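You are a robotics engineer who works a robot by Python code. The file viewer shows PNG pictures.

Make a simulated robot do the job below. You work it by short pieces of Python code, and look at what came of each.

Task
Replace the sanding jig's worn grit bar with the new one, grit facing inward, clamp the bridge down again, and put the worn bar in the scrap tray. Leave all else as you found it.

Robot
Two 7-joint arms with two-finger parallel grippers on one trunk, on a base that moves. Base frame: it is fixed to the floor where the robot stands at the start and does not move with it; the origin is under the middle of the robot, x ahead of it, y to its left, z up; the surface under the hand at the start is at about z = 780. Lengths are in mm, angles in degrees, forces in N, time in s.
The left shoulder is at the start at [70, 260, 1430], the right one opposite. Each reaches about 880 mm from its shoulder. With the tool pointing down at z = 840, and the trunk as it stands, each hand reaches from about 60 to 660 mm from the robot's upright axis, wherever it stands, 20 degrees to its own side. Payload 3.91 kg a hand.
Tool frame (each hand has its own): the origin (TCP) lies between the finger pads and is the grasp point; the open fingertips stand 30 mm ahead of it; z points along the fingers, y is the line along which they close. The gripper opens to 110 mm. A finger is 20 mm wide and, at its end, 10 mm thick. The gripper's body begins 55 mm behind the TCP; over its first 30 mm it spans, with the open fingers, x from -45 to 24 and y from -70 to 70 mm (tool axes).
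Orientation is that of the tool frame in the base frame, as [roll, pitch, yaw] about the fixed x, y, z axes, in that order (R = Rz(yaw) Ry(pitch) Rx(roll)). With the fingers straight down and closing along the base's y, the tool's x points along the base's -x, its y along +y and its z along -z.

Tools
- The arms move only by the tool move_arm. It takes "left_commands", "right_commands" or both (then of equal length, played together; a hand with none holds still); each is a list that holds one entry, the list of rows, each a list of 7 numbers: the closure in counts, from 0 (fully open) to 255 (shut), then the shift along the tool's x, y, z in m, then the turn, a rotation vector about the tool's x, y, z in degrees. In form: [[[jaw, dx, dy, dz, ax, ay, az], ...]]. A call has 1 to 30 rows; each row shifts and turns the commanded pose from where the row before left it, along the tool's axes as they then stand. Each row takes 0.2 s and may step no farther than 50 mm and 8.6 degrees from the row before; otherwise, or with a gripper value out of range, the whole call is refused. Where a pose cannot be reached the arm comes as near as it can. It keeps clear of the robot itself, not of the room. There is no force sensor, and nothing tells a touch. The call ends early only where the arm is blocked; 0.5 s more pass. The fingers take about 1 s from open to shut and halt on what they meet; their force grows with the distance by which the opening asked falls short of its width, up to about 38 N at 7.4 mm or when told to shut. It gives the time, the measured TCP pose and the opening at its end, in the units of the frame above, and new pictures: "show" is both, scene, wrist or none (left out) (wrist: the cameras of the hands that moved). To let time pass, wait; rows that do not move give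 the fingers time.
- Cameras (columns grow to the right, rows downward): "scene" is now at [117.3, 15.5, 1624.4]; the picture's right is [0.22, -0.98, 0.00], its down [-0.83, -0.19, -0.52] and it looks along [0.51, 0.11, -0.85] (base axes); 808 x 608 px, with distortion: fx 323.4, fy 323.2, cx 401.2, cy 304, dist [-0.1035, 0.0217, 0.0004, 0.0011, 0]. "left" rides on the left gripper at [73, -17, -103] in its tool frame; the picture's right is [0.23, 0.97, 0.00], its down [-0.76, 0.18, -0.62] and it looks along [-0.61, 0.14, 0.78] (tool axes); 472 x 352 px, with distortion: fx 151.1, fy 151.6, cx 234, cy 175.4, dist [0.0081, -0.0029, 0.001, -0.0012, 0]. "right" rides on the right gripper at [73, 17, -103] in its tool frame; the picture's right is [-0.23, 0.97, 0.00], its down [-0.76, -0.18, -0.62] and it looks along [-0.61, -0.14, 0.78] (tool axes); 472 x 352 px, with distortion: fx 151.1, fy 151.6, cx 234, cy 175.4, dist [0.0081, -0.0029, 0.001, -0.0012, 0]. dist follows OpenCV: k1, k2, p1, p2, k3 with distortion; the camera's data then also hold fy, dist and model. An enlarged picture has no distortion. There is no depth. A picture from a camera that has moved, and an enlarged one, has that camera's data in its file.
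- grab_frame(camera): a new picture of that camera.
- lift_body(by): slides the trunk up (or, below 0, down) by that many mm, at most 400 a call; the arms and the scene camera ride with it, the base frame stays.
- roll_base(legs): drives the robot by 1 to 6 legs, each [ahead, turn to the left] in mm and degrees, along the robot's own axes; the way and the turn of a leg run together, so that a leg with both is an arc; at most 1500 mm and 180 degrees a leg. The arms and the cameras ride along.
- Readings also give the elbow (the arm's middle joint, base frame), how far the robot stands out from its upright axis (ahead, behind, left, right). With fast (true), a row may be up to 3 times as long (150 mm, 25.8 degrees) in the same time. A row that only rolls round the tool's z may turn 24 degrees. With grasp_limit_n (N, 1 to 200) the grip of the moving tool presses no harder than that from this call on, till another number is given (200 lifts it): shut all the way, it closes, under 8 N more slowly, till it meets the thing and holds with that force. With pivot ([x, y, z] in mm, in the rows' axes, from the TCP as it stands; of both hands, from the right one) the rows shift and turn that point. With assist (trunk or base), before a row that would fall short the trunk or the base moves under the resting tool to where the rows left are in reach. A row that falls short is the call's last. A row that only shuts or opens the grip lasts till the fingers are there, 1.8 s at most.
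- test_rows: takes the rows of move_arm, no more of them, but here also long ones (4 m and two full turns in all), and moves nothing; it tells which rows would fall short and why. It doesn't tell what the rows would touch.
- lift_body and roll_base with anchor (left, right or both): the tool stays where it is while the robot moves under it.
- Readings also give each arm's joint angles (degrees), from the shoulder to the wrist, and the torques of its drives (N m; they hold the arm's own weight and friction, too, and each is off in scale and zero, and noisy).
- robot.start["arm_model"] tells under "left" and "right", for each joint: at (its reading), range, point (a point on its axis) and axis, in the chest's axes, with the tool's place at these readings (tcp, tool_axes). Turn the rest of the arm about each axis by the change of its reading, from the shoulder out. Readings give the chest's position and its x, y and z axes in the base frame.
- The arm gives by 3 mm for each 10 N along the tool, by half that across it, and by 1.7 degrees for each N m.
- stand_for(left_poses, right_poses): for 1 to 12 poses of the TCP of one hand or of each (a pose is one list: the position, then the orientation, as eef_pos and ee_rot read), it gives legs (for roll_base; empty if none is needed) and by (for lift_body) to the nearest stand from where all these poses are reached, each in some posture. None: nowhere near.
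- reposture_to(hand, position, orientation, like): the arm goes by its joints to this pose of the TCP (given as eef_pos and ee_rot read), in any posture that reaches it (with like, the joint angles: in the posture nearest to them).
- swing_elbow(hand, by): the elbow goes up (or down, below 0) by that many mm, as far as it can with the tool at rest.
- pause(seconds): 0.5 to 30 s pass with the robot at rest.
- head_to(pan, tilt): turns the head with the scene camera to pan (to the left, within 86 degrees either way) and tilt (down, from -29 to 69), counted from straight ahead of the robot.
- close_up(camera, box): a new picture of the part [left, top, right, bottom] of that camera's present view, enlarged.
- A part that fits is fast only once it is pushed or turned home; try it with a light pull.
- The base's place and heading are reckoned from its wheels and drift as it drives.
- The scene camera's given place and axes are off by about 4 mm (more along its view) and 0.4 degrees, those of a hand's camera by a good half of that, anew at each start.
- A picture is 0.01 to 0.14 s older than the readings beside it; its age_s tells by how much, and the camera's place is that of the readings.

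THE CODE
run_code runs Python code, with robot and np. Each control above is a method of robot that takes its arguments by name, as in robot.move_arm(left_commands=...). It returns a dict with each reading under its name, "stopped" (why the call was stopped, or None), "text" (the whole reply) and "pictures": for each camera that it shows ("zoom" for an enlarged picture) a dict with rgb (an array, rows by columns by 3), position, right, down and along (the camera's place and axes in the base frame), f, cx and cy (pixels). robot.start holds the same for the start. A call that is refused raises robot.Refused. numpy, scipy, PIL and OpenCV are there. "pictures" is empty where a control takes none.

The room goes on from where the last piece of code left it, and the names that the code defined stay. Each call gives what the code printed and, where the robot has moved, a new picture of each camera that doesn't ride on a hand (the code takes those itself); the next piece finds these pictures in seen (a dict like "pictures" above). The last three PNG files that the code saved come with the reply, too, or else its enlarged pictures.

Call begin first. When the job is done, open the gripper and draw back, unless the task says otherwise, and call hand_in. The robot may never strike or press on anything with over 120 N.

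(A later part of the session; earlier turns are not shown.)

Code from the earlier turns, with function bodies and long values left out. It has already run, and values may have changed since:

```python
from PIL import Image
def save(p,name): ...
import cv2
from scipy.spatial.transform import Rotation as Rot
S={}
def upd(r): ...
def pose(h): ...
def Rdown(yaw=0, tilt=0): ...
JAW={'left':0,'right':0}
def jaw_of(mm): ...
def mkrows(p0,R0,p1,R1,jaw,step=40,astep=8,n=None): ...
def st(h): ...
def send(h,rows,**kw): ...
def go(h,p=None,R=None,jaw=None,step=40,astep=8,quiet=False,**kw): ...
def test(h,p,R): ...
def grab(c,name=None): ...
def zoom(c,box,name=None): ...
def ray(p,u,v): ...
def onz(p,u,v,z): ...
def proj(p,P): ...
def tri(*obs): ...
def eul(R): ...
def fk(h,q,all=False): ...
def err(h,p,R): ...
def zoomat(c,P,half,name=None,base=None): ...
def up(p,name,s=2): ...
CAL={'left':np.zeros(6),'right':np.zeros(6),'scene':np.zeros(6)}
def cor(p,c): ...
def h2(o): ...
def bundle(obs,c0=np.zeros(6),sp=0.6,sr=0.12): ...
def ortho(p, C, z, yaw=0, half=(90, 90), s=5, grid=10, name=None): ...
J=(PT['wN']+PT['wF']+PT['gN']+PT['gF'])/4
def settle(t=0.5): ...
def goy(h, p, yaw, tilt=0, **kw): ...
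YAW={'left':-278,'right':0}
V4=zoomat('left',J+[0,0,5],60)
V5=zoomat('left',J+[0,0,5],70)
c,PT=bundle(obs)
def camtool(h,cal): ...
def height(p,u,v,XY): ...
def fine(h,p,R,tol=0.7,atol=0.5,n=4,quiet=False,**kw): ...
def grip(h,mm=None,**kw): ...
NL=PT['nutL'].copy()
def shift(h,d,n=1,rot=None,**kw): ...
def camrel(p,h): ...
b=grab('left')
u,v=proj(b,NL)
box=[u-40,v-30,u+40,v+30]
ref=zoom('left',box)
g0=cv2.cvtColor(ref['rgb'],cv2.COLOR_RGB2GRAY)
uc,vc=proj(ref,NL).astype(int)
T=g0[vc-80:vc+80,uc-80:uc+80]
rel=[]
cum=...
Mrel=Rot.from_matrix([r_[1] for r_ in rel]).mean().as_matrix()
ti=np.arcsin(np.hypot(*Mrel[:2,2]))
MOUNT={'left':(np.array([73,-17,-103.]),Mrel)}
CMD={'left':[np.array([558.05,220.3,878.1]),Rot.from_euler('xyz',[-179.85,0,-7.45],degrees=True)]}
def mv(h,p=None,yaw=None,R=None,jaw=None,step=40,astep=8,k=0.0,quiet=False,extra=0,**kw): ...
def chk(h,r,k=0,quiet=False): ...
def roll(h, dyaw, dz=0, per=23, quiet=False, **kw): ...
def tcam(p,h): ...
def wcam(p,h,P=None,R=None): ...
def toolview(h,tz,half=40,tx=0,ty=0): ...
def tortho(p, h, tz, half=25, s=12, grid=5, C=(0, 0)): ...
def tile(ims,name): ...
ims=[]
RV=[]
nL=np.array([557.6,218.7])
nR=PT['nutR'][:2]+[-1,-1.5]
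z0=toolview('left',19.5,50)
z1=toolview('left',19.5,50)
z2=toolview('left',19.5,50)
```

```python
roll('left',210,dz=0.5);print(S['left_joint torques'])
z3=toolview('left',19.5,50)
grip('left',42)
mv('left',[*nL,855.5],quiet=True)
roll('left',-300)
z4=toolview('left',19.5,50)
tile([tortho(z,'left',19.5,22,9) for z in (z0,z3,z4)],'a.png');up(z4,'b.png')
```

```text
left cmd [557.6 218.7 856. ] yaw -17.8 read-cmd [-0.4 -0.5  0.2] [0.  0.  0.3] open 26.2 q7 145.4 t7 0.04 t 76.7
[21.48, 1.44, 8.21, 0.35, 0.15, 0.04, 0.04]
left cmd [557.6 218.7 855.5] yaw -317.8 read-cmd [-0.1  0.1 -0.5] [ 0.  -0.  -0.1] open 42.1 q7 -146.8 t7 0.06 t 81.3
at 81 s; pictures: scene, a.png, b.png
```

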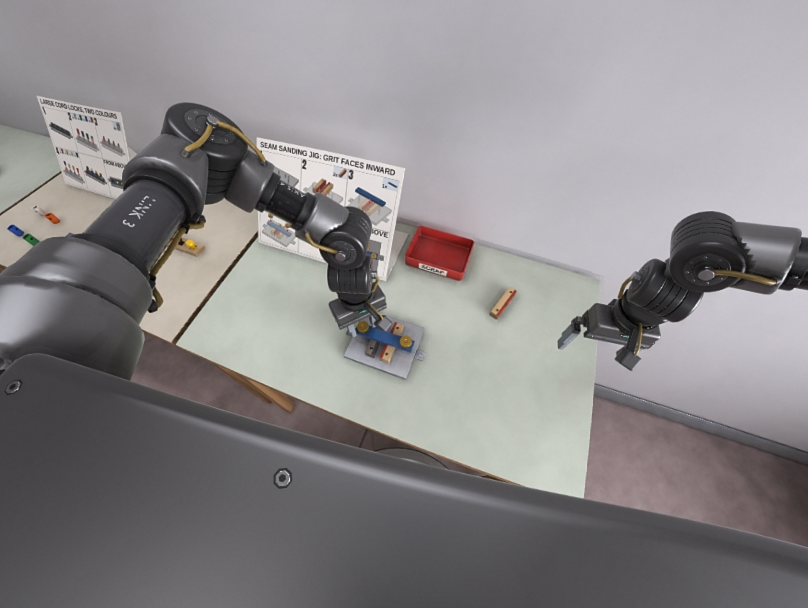

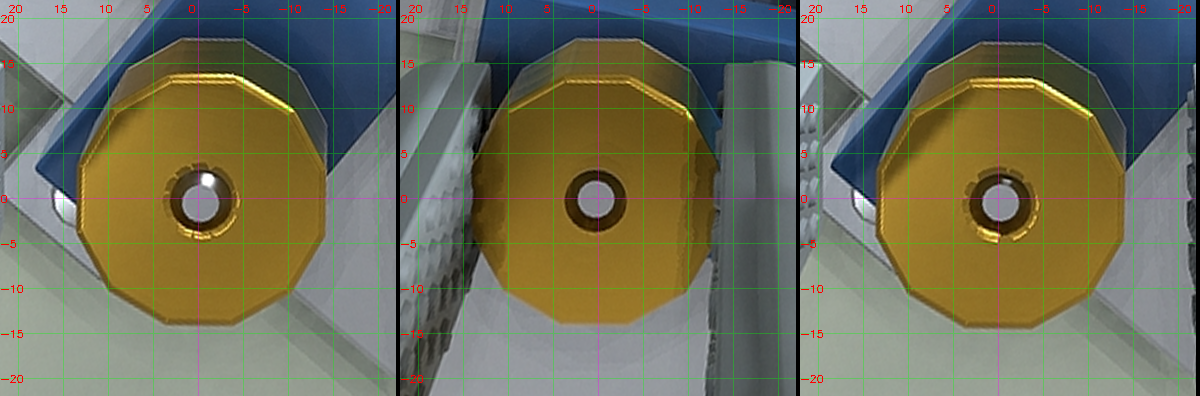

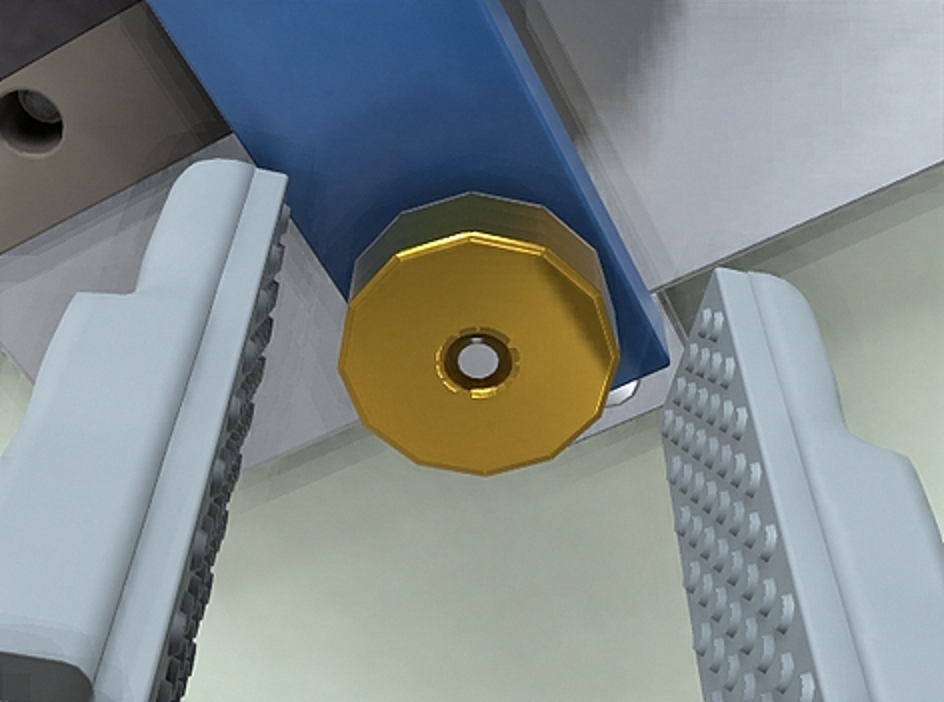

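```python
ST={'L':1,'R':0};PITCH=1.0
def unscrew(key,xy,n,z0=855.5,pics=None):
    for i in range(n):
        mv('left',[*xy,z0+ST[key]*PITCH*300/360],quiet=True)
        w=grip('left')
        e=roll('left',300,dz=PITCH*300/360,quiet=True);ST[key]+=1
        print(key,ST[key],'w',w,S['left_opening'],'e',e,'t7',S['left_joint torques'][6],'q7',S['left_joint angles'][6],S['clock'])
        grip('left',42)
        roll('left',-300,quiet=True)
        if pics is not None: pics.append(toolview('left',19.5,50))
pics=[]
unscrew('L',nL,7,pics=pics)
tile([tortho(z,'left',19.5,22,9) for z in (pics[0],pics[3],pics[6])],'a.png')
zoomat('scene',NL,30,'b.png');
```

```text
L 2 w 26.2 26.2 e [-0.3  -0.2  -0.17] t7 0.13 q7 145.9 85.7
L 3 w 26.3 26.3 e [1.9 0.1 0.8] t7 0.12 q7 146.7 94.6
L 4 w 26.4 26.4 e [ 1.    0.6  -0.43] t7 0.04 q7 146.6 103.3
L 5 w 26.1 26.1 e [ 0.5  -1.3   2.33] t7 0.0 q7 146.4 112.1
L 6 w 26.2 26.2 e [ 0.3 -0.3  2.7] t7 0.15 q7 147.4 121.2
L 7 w 26.4 26.4 e [ 2.2  -1.4   2.67] t7 0.11 q7 147.7 129.7
L 8 w 26.4 26.4 e [0.3  0.9  3.33] t7 0.08 q7 147.4 138.8
at 143 s; pictures: scene, a.png, b.png
```

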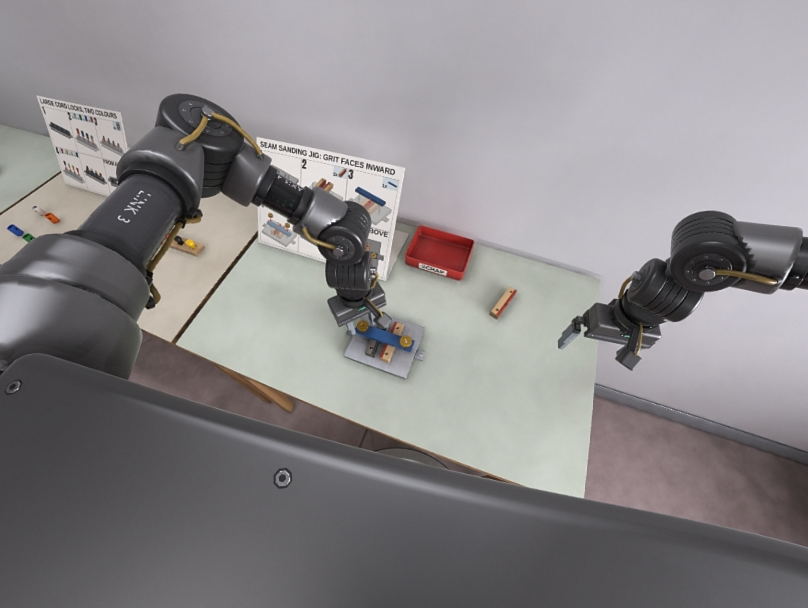

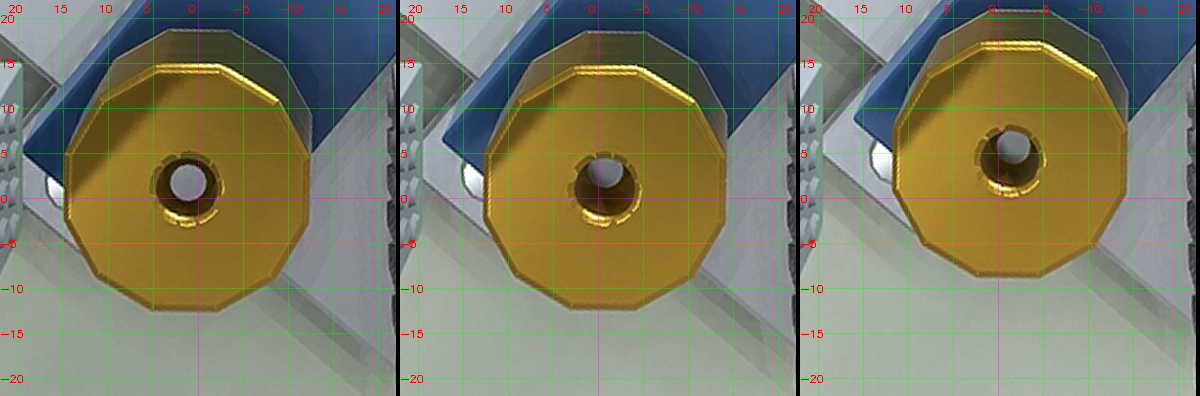

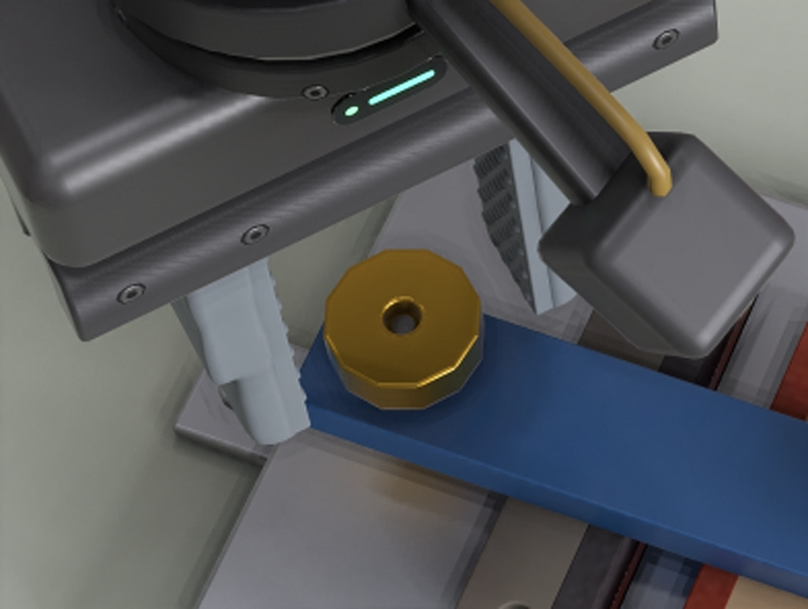

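```python
def resync(h,n=4):
    es=[];As=[]
    for i in range(n):
        d=np.array([0,0,1.5*(1 if i%2==0 else -1)])
        es.append(mv(h,CMD[h][0]+d,quiet=True));As.append(-err(h,*CMD[h])[1])
    e=np.mean(es,0);a=np.mean(As,0);print('resync',e,a,'sd',np.std(es,0))
    CMD[h]=[CMD[h][0]+e,Rot.from_rotvec(np.radians(a))*CMD[h][1]]
resync('left');print(S['chest position'])
mv('left',[*nL,859],-317.8)
za=toolview('left',19.5,50)
tile([tortho(z,'left',19.5,22,9) for z in (z0,za)],'a.png')
```

```text
left cmd [557.6  218.7  863.67] yaw -317.8 read-cmd [1.2  0.9  3.83] [-0.21  0.08  0.3 ] open 42.3 q7 -145.4 t7 0.13 t 143.2
left cmd [557.6  218.7  862.17] yaw -317.8 read-cmd [-0.3  -1.6   3.93] [-0.21  0.08  0.3 ] open 42.3 q7 -145.4 t7 0.06 t 143.7
left cmd [557.6  218.7  862.17] yaw -317.8 read-cmd [-1.4  -0.6   4.33] [-0.21  0.08  0.3 ] open 42.3 q7 -145.3 t7 0.07 t 144.5
resync [-0.48 -0.47  3.71] [-0.21  0.08  0.3 ] sd [1.07 0.89 0.59]
[114.6, 40.6, 1318.6]
left cmd [557.6 218.7 859. ] yaw -317.8 read-cmd [ 0.5  0.2 -1.2] [-0.21  0.08  0.3 ] open 42.3 q7 -146.1 t7 0.03 t 145.1
at 145 s; pictures: scene, a.png
```

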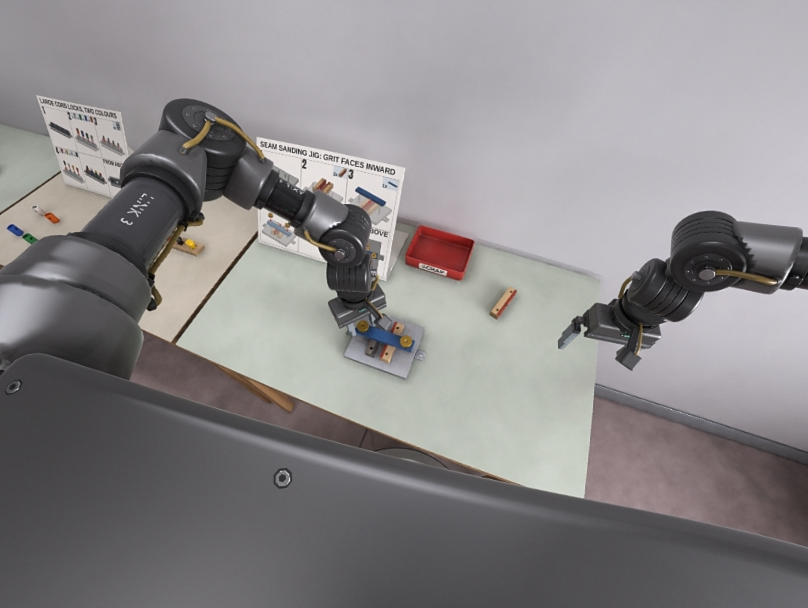

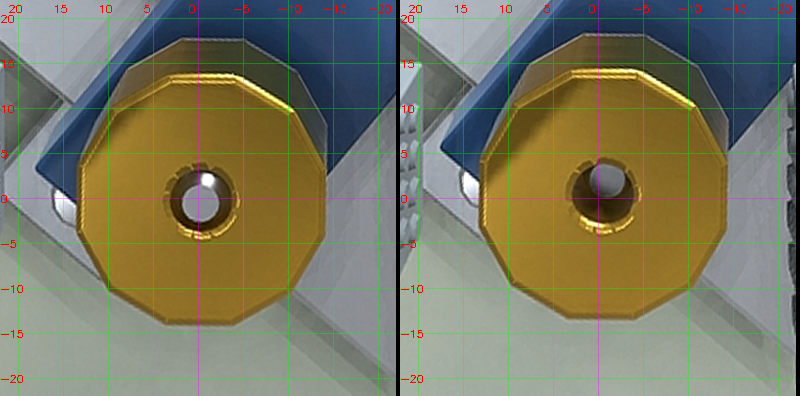

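```python
print(grip('left'))
zb=toolview('left',19.5,50);print(S['left_joint torques'])
mv('left',[*nL,862],step=1.5);print(S['left_joint torques'])
zc=toolview('left',19.5,50)
tile([tortho(z,'left',19.5,22,9) for z in (zb,zc)],'a.png')
```

```text
26.4
[22.15, -0.11, 7.02, -0.72, -0.12, -0.02, 0.09]
left cmd [557.6 218.7 862. ] yaw -317.8 read-cmd [ 1.7 -0.4  0.2] [-0.13  0.15  0.3 ] open 26.4 q7 -145.9 t7 0.06 t 146.7
[22.22, 0.45, 7.25, -0.79, -0.12, 0.02, 0.06]
at 147 s; pictures: scene, a.png
```

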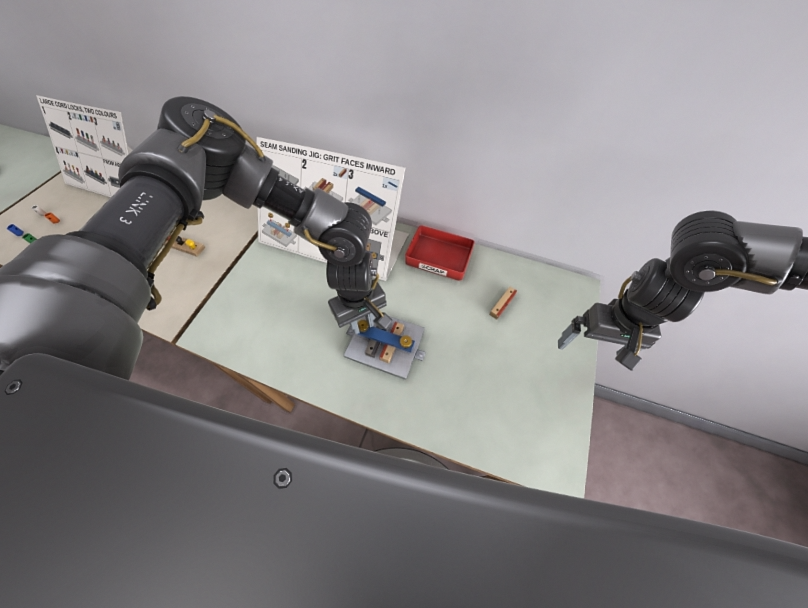

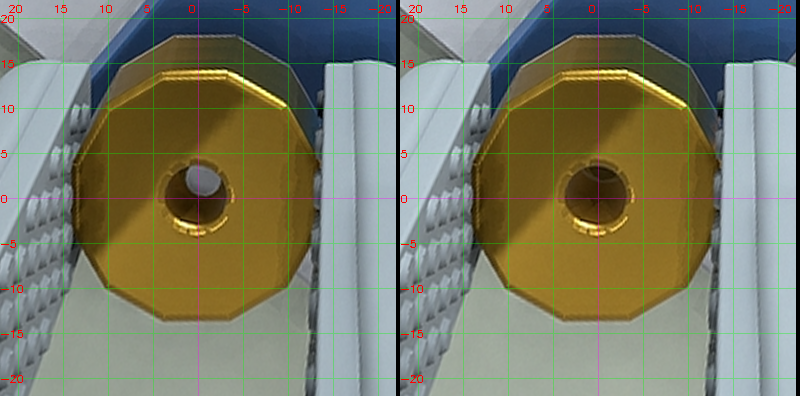

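```python
mv('left',[*nL,880],step=4)
zd=toolview('left',40,70);up(zd,'a.png')
print(height(V5,3,118,PT['pNR']),height(V5,15,74,PT['pNR']))
print(height(V4,360,89,PT['wNOt']))
mv('left',[*nL,895],step=8)
roll('left',120)
zd=toolview('left',50,80);up(zd,'b.png')
zoomat('scene',NL,40,'c.png');
```

```text
left cmd [557.6 218.7 880. ] yaw -317.8 read-cmd [0.5 0.4 0.6] [-0.21  0.08  0.3 ] open 26.4 q7 -144.3 t7 0.05 t 148.0
[471.25  94.36 791.25] [470.57  94.02 779.84]
[505.58 202.19 791.92]
left cmd [557.6 218.7 895. ] yaw -317.8 read-cmd [ 1.  -1.6  0.5] [-0.13  0.15  0.3 ] open 26.4 q7 -143.1 t7 0.13 t 148.8
left cmd [557.6 218.7 895. ] yaw -197.8 read-cmd [ 0.6  0.4 -1.1] [-0.16 -0.16 -0.3 ] open 26.4 q7 -27.3 t7 0.1 t 150.4
at 150 s; pictures: scene, a.png, b.png, c.png
```

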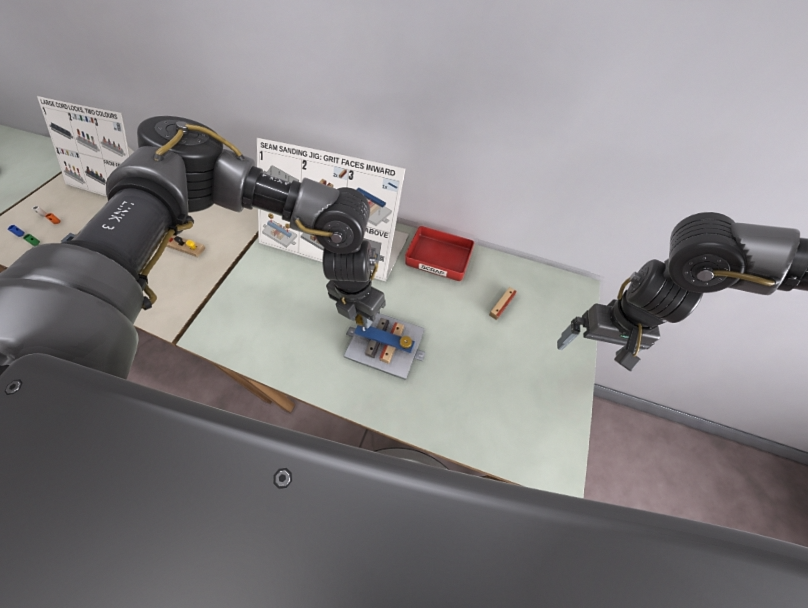

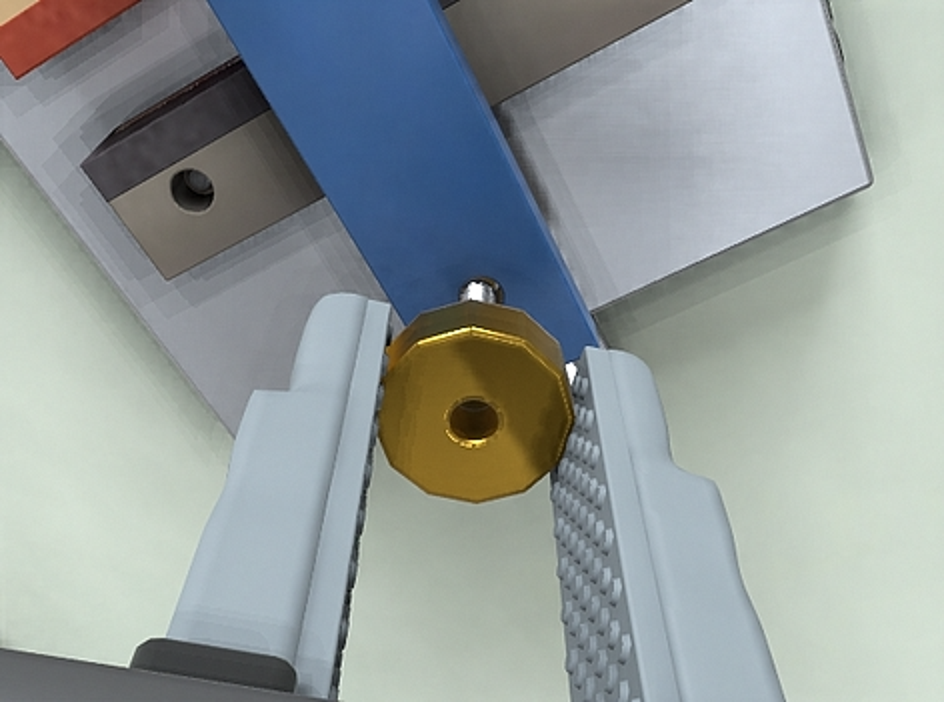

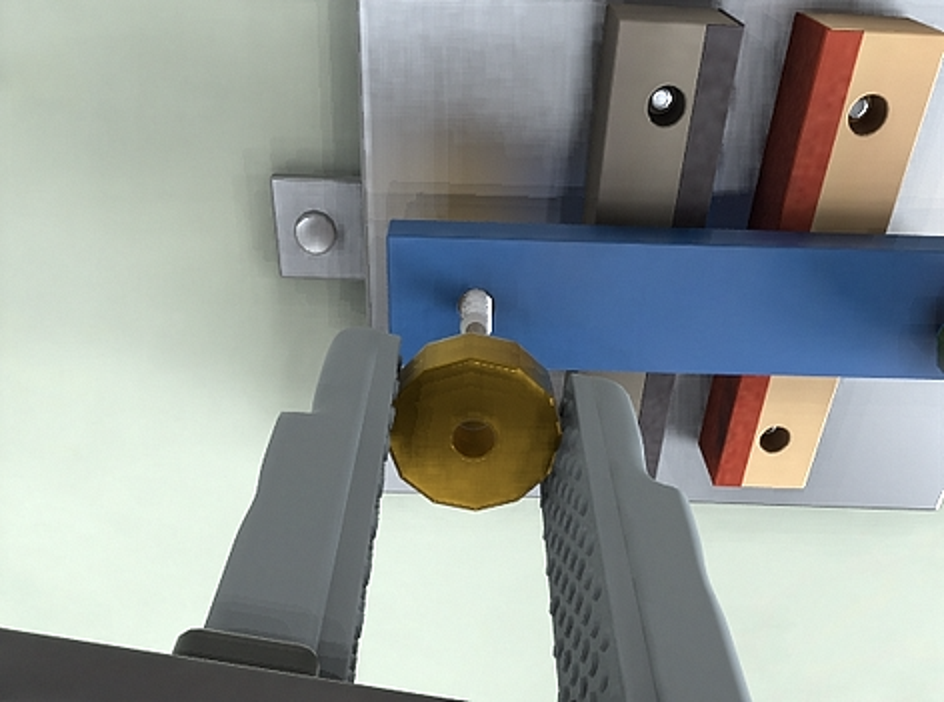

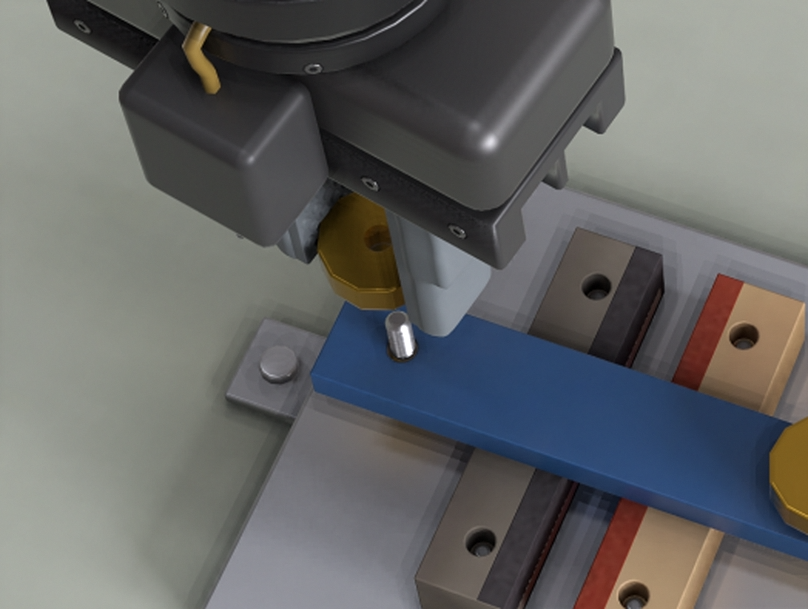

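```python
pA=np.array([600,335.]);pB=np.array([535,345.])
mv('left',[*pA,880],-197.8)
mv('left',[*pA,822],step=15,k=0.3)
mv('left',[*pA,813.3],step=3)
grip('left',42)
ze=toolview('left',19.5,50)
mv('left',[*pA,885],step=15)
mv('left',[*nR,885],-317.8,k=0.3)
mv('left',[*nR,870],step=10)
resync('left',2)
mv('left',[*nR,870],step=10)
zf=toolview('left',34,50)
tile([tortho(ze,'left',19.5,22,9),tortho(zf,'left',34,22,9)],'a.png')
```

```text
left cmd [600. 335. 880.] yaw -197.8 read-cmd [-1.9  1.2 -0.4] [-0.13 -0.06 -0.2 ] open 26.4 q7 -49.2 t7 0.05 t 152.2
left cmd [600. 335. 822.] yaw -197.8 read-cmd [ 0.4 -0.9 -0.4] [-0.13 -0.06 -0.2 ] open 26.4 q7 -54.4 t7 0.09 t 153.4
left cmd [600.  335.  813.3] yaw -197.8 read-cmd [ 0.1 -0.9  0.7] [-0.09 -0.05 -0.14] open 26.4 q7 -54.9 t7 0.11 t 154.3
left cmd [600. 335. 885.] yaw -197.8 read-cmd [0.2 1.4 0.4] [-0.12 -0.14 -0.14] open 42.4 q7 -49.3 t7 0.02 t 156.5
left cmd [543.51 109.5  885.  ] yaw -317.8 read-cmd [ 0.49 -0.    0.5 ] [ 0.13 -0.29  0.2 ] open 42.4 q7 -132.0 t7 0.13 t 160.1
left cmd [543.51 109.5  870.  ] yaw -317.8 read-cmd [-0.11 -0.5   0.4 ] [-0.05 -0.2   0.14] open 42.4 q7 -133.2 t7 0.02 t 161.0
resync [-0.21  0.15  0.1 ] [-0.05 -0.2   0.14] sd [0.1  0.55 0.5 ]
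left cmd [543.51 109.5  870.  ] yaw -317.8 read-cmd [-0.11  0.6  -0.5 ] [-0.  0.  0.] open 42.4 q7 -133.4 t7 0.01 t 162.4
at 162 s; pictures: scene, a.png
```

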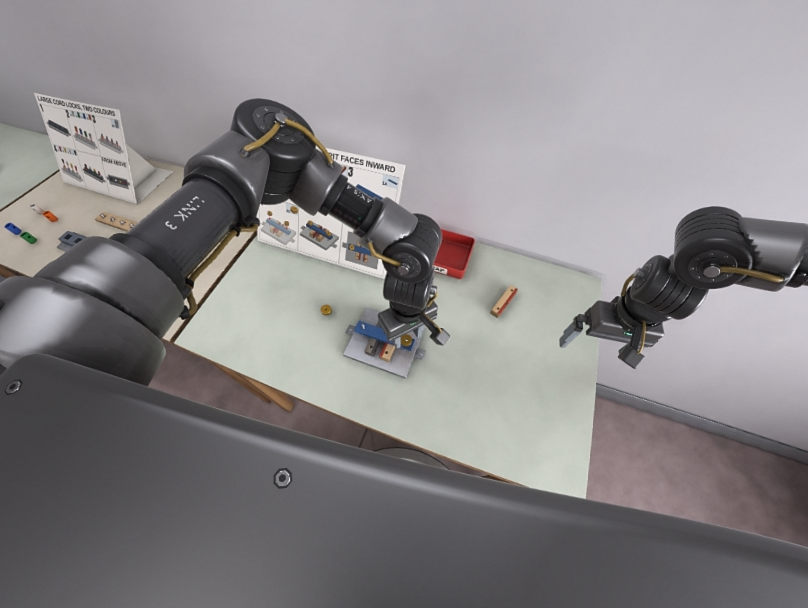

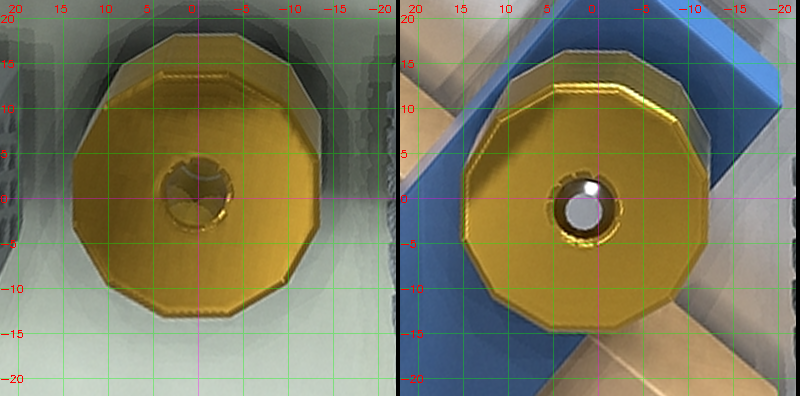

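```python
def tool2w(h,x,y): return CMD[h][1].apply([x,y,0])[:2]
nR=nR+tool2w('left',-1.1,1.4);print(nR)
mv('left',[*nR,855.5],step=8)
pics=[toolview('left',19.5,50)]
print(grip('left'))
roll('left',30,per=10,quiet=True);print(S['left_joint torques'])
roll('left',270,dz=0.83);ST['R']=1
grip('left',42);roll('left',-300)
unscrew('R',nR,3,pics=pics)
tile([tortho(z,'left',19.5,22,9) for z in (pics[0],pics[1],pics[3])],'a.png')
```

```text
[543.38 111.28]
left cmd [543.38 111.28 855.5 ] yaw -317.8 read-cmd [ 0.72 -0.78 -0.9 ] [-0.  0.  0.] open 42.4 q7 -134.9 t7 0.09 t 163.1
26.1
[23.72, -0.85, 9.18, -0.91, -0.29, -0.55, 0.09]
left cmd [543.37 111.28 856.33] yaw -17.8 read-cmd [2.33 0.72 0.87] [-0.05  0.09 -0.2 ] open 26.1 q7 158.7 t7 0.13 t 167.9
left cmd [543.37 111.28 856.33] yaw -317.8 read-cmd [ 1.53  0.12 -0.13] [-0.07  0.07 -0.2 ] open 41.8 q7 -135.1 t7 0.06 t 171.9
R 2 w 26.1 26.1 e [-0.47  0.32  0.63] t7 0.08 q7 157.4 176.9
R 3 w 26.5 26.5 e [1.03 0.32 0.3 ] t7 0.12 q7 158.3 186.4
R 4 w 26.1 26.1 e [ 0.73 -1.18 -0.03] t7 0.02 q7 158.6 194.9
at 199 s; pictures: scene, a.png
```

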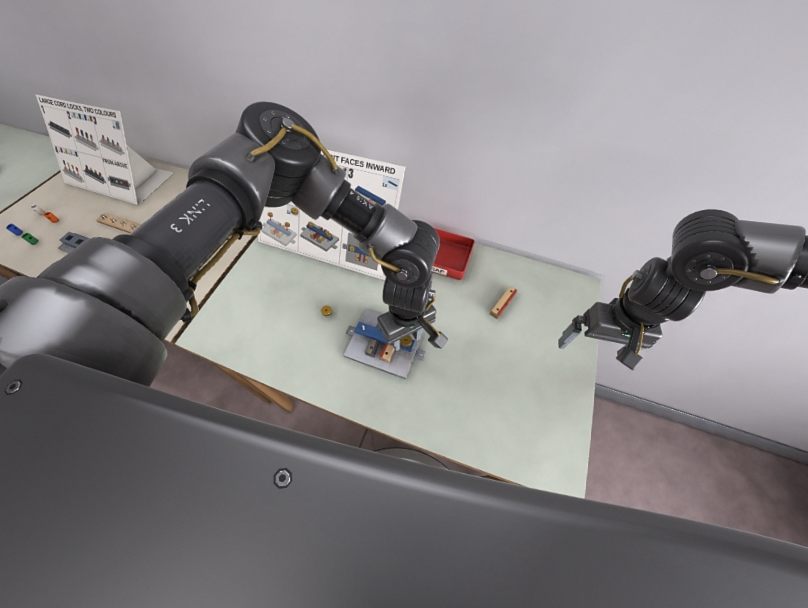

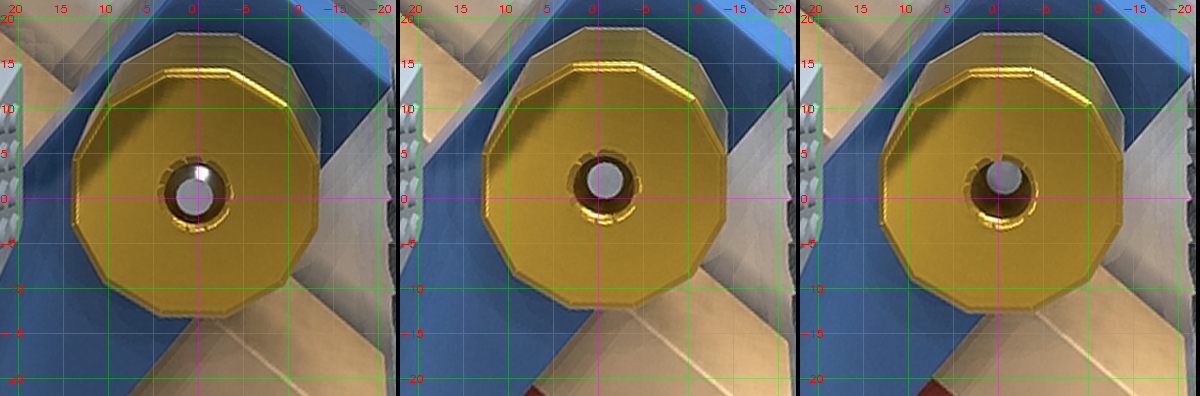

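```python
nR=nR+tool2w('left',0.5,-0.2)
mv('left',[*nR,859])
print(grip('left'))
roll('left',270,dz=0.7)
zb=toolview('left',19.5,50);print(S['left_joint torques'])
mv('left',[*nR,862.7],step=1.5);print(S['left_joint torques'])
zc=toolview('left',19.5,50)
tile([tortho(z,'left',19.5,22,9) for z in (zb,zc)],'a.png')
```

```text
left cmd [543.14 110.79 859.  ] yaw -317.8 read-cmd [ 0.86 -0.49  1.4 ] [ 0.07  0.07 -0.3 ] open 42.1 q7 -134.2 t7 0.11 t 199.2
26.3
left cmd [543.14 110.79 859.7 ] yaw -47.8 read-cmd [1.16 1.81 2.7 ] [-0.06  0.36  0.2 ] open 26.3 q7 130.2 t7 0.12 t 203.2
[20.32, -3.13, 8.57, 0.23, 0.0, 0.74, 0.12]
left cmd [543.14 110.79 862.7 ] yaw -47.8 read-cmd [0.56 0.31 2.4 ] [0.02 0.42 0.  ] open 26.3 q7 130.2 t7 -0.02 t 204.0
[21.95, -0.9, 8.93, -0.02, 0.05, 0.05, -0.02]
at 204 s; pictures: scene, a.png
```

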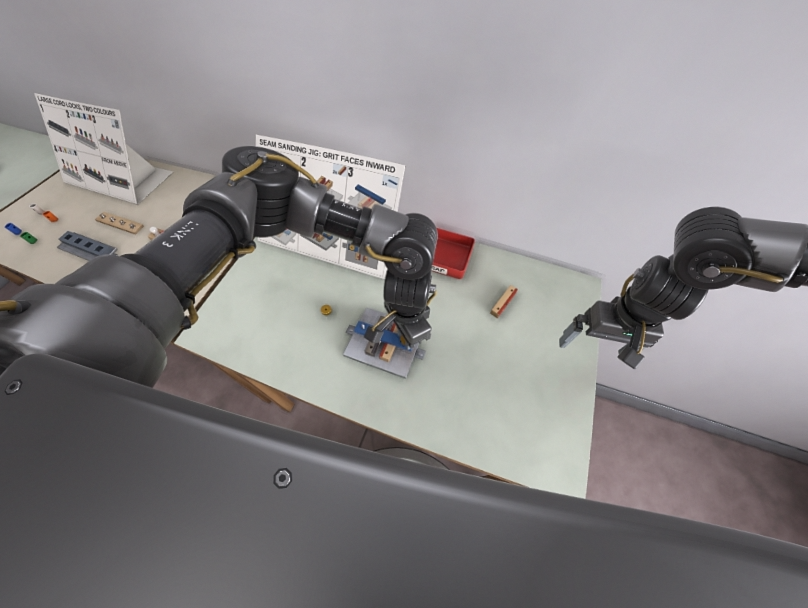

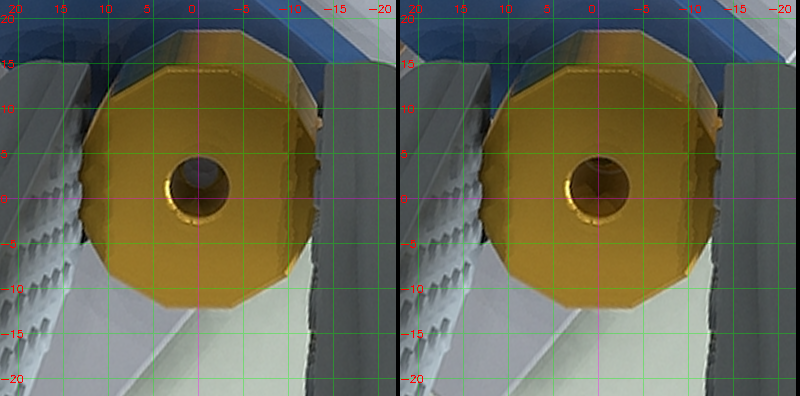

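```python
e=mv('left',[*nR,867],step=2)
assert e[2]>-1.5
mv('left',[*nR,890],step=5)
zd=toolview('left',50,80);up(zd,'a.png')
resync('left',4)
mv('left',[*pB,885],-197.8,k=0.3)
mv('left',[*pB,824],step=15,k=0.3)
mv('left',[*pB,814.3],step=3)
grip('left',42)
ze=toolview('left',19.5,50)
mv('left',[*pB,890],step=15)
tile([tortho(ze,'left',19.5,22,9)],'b.png')
```

```text
left cmd [543.14 110.79 867.  ] yaw -47.8 read-cmd [-0.34 -0.69  3.2 ] [-0.05  0.36 -0.1 ] open 26.3 q7 130.6 t7 0.09 t 205.0
left cmd [543.14 110.79 890.  ] yaw -47.8 read-cmd [ 0.36 -1.59  0.6 ] [ 0.02  0.42 -0.1 ] open 26.3 q7 134.3 t7 0.12 t 206.4
resync [ 0.51 -0.39  2.7 ] [ 0.    0.41 -0.1 ] sd [0.48 0.65 0.58]
left cmd [535. 345. 885.] yaw -197.8 read-cmd [ 1.3 -1.1  0.8] [-0.1   0.03 -0.2 ] open 26.3 q7 -41.1 t7 0.07 t 213.2
left cmd [535. 345. 824.] yaw -197.8 read-cmd [-0.7  0.3 -0.9] [-0.07  0.02 -0.04] open 26.3 q7 -47.0 t7 0.08 t 214.7
left cmd [535.  345.  814.3] yaw -197.8 read-cmd [-0.5  1.2  1.8] [ 0.02 -0.11 -0.03] open 26.3 q7 -47.9 t7 0.03 t 215.8
left cmd [535. 345. 890.] yaw -197.8 read-cmd [-0.4 -0.   1. ] [ 0.02 -0.11 -0.03] open 42.2 q7 -39.8 t7 0.04 t 218.2
at 218 s; pictures: scene, a.png, b.png
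```

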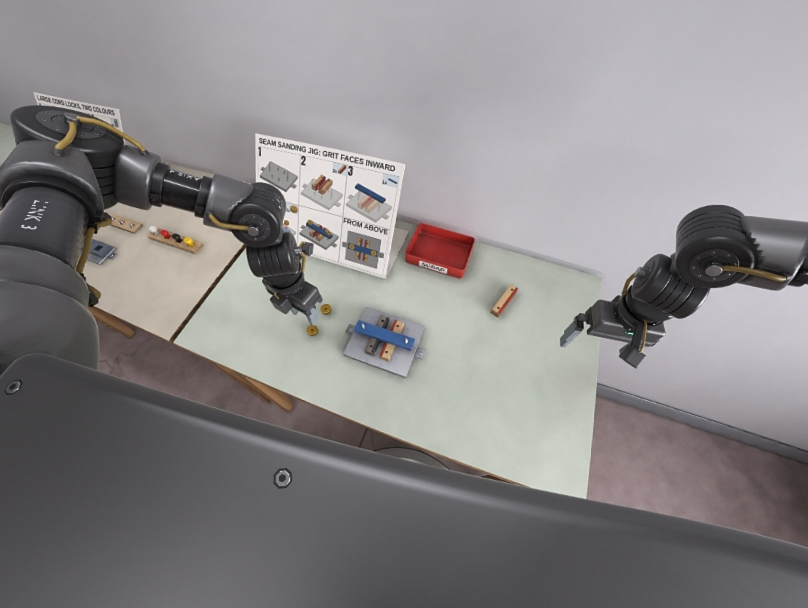

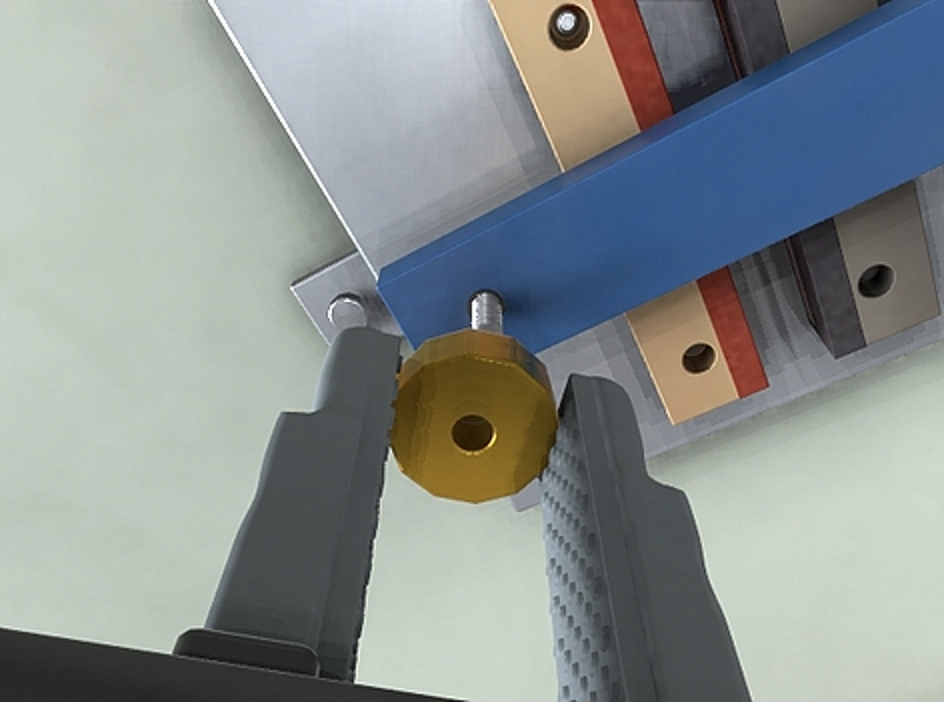

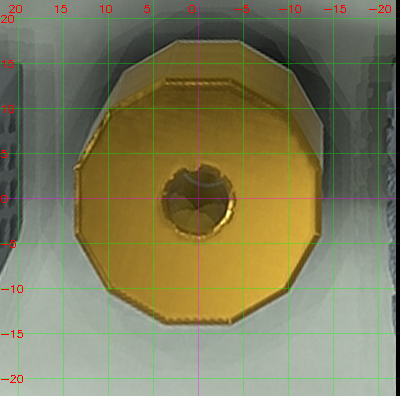

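```python
JC=(nL+nR)/2+[0.3,0];print(JC)
mv('left',[*JC,890],-97.3,jaw=jaw_of(48),k=0.3)
mv('left',[*JC,865],step=10)
resync('left',4)
mv('left',[*JC,865],step=10)
def wide(h,half=118,cu=None,cv=None):
    cu=cu or 236;cv=cv or half*352/472
    return zoom(h,[cu-half,cv-half*352/472,cu+half,cv+half*352/472])
zg=wide('left',130,236,100);up(zg,'a.png')
Image.fromarray(ortho(tcam(zg,'left'),(0,0),43,0,(80,40),6,5)).save('b.png')
```

```text
[550.67 164.75]
left cmd [550.67 164.75 890.  ] yaw -97.3 read-cmd [-0.57 -0.95 -2.  ] [ 0.27 -0.24  0.1 ] open 48.3 q7 79.8 t7 0.04 t 221.3
left cmd [550.67 164.75 865.  ] yaw -97.3 read-cmd [ 0.43  0.85 -0.2 ] [ 0.2  -0.07 -0.23] open 48.3 q7 76.7 t7 0.0 t 222.3
resync [-0.7   0.83 -0.95] [ 0.17 -0.16 -0.23] sd [0.97 0.19 0.54]
left cmd [550.67 164.75 865.  ] yaw -97.3 read-cmd [-0.27 -0.25  0.5 ] [ 0.02 -0.   -0.  ] open 48.3 q7 76.9 t7 0.06 t 225.1
at 225 s; pictures: scene, a.png, b.png
```

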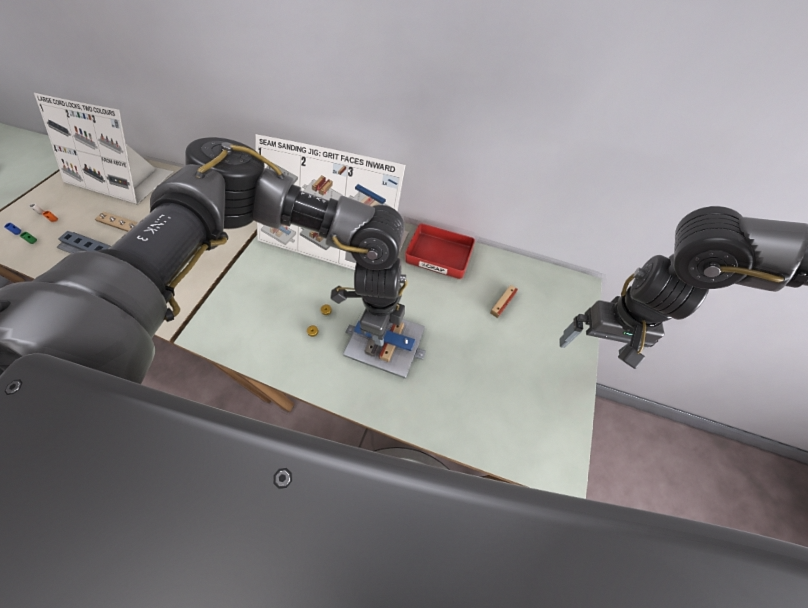

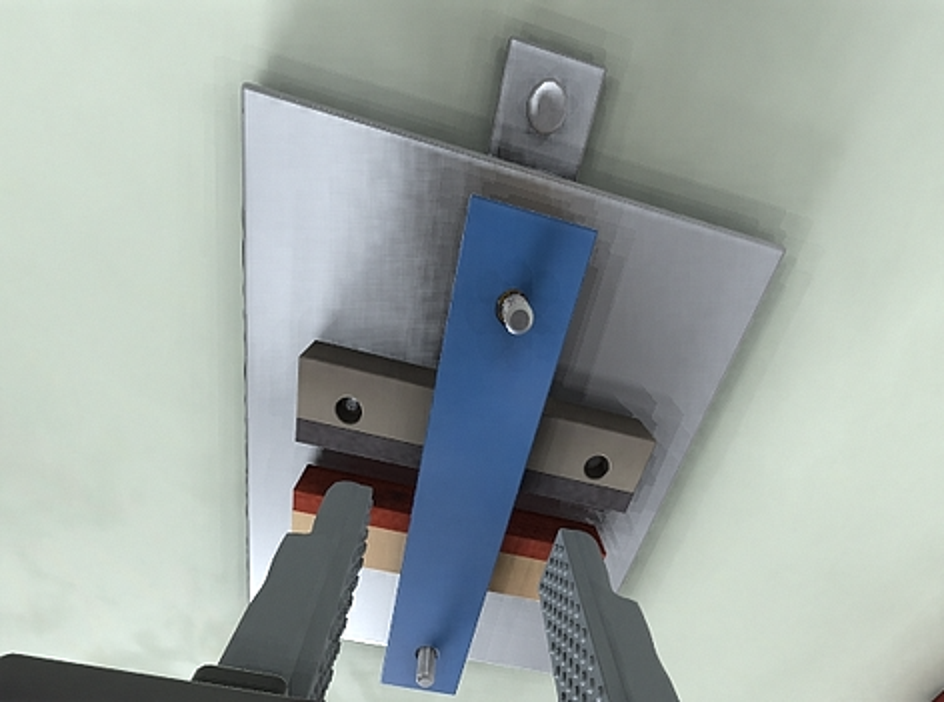

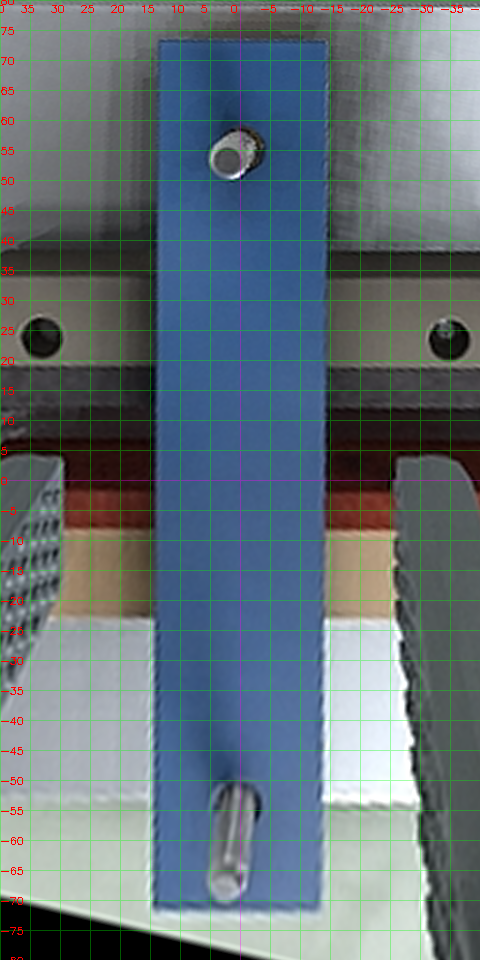

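```python
JC=JC+tool2w('left',0.6,0)
mv('left',[*JC,843.7],-97.0,step=6)
zh0=wide('left',130,236,100)
print(grip('left'))
zh=wide('left',130,236,100);print(S['left_joint torques'])
mv('left',[*JC,849],step=2);print(S['left_joint torques'])
zi=wide('left',130,236,100)
tile([ortho(tcam(z,'left'),(0,0),21.7,0,(80,25),6,5) for z in (zh0,zh,zi)],'b.png');up(zi,'a.png')
```

```text
left cmd [550.75 165.34 843.7 ] yaw -97.0 read-cmd [0.75 0.76 1.8 ] [-0.29  0.14 -0.  ] open 48.3 q7 73.9 t7 0.01 t 226.3
27.0
[21.8, -0.08, 8.38, -0.28, 0.09, -0.21, 0.08]
left cmd [550.75 165.34 849.  ] yaw -97.0 read-cmd [ 2.35  0.16 -1.1 ] [-0.4   0.05  0.5 ] open 27.0 q7 74.7 t7 0.09 t 228.2
[22.77, 0.53, 8.77, -0.24, -0.09, -0.09, 0.09]
at 228 s; pictures: scene, b.png, a.png
```

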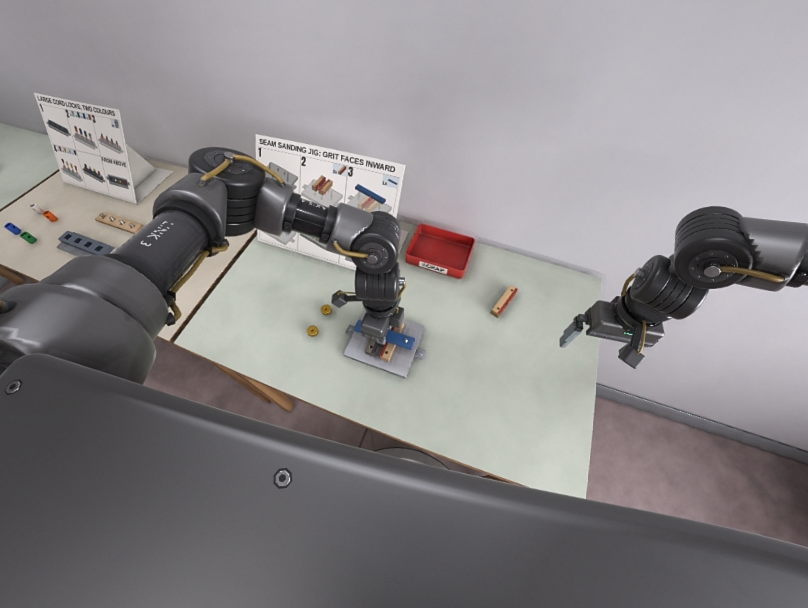

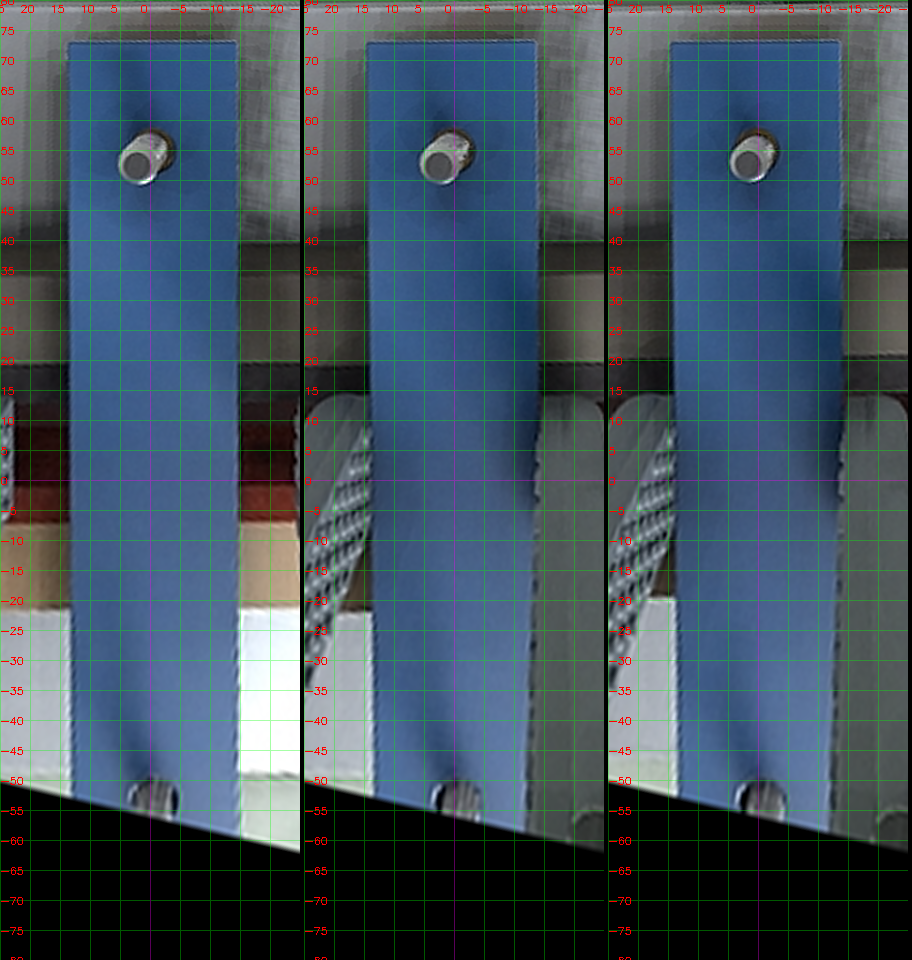

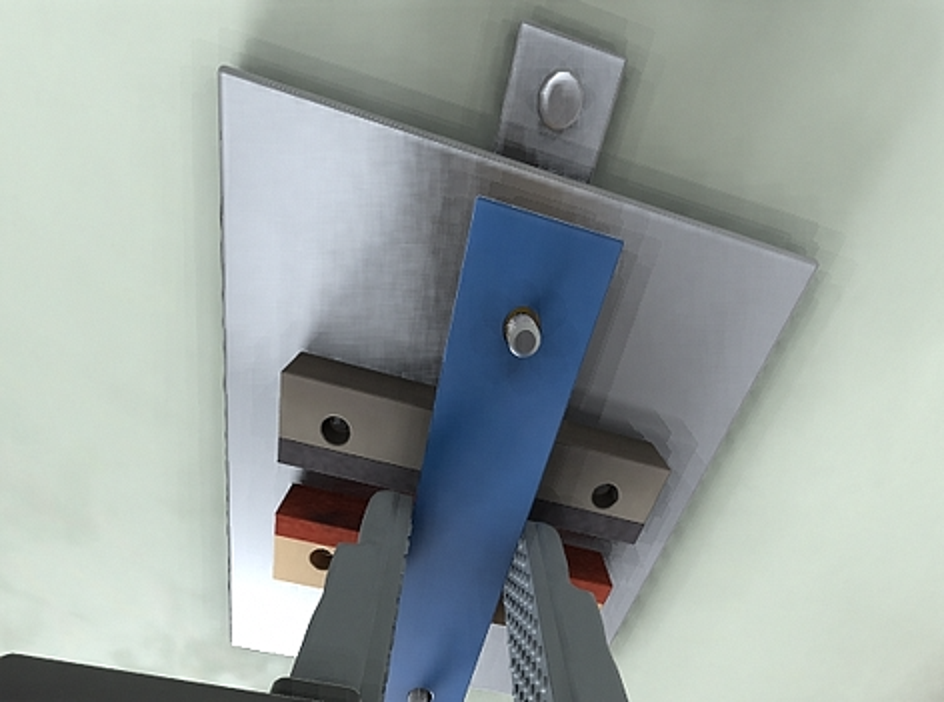

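```python
e=mv('left',[*JC,858],step=2);assert e[2]>-2.5
e=mv('left',[*JC,869],step=2);assert e[2]>-2.5
REFB=wide('left',130,236,100);up(REFB,'a.png')
zoomat('scene',J,45,'b.png')
mv('left',[*JC,895],step=10)
pC=np.array([570,470.])
mv('left',[*pC,890],-97.0,k=0.3)
mv('left',[*pC,822],step=15,k=0.3)
mv('left',[*pC,811.7],step=3)
grip('left',48)
zj=wide('left',130,236,100)
mv('left',[*pC,890],step=15)
tile([ortho(tcam(z,'left'),(0,0),21.7,0,(80,25),6,5) for z in (REFB,zj)],'c.png')
```

```text
left cmd [550.75 165.34 858.  ] yaw -97.0 read-cmd [0.15 0.66 0.4 ] [-0.4   0.05  0.6 ] open 27.0 q7 76.1 t7 0.03 t 229.6
left cmd [550.75 165.34 869.  ] yaw -97.0 read-cmd [ 1.45 -0.54  1.3 ] [-0.4   0.05  0.6 ] open 27.0 q7 78.1 t7 0.1 t 231.2
left cmd [550.75 165.34 895.  ] yaw -97.0 read-cmd [ 0.25 -1.24  1.4 ] [-0.4   0.05  0.6 ] open 27.0 q7 81.1 t7 0.06 t 232.2
left cmd [570. 470. 890.] yaw -97.0 read-cmd [-1.  -2.8  0.2] [-0.3   0.04  0.5 ] open 27.0 q7 35.4 t7 0.12 t 234.4
left cmd [570. 470. 822.] yaw -97.0 read-cmd [-1.   1.1 -1.1] [-0.4   0.15  0.35] open 27.0 q7 29.5 t7 0.1 t 236.0
left cmd [570.  470.  811.7] yaw -97.0 read-cmd [-0.7 -0.5  0.2] [-0.28  0.1   0.24] open 27.0 q7 29.0 t7 -0.02 t 237.2
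left cmd [570. 470. 890.] yaw -97.0 read-cmd [-0.4  0.2  0.6] [-0.18  0.09  0.24] open 48.1 q7 34.8 t7 0.02 t 240.0
at 240 s; pictures: scene, a.png, b.png, c.png
```

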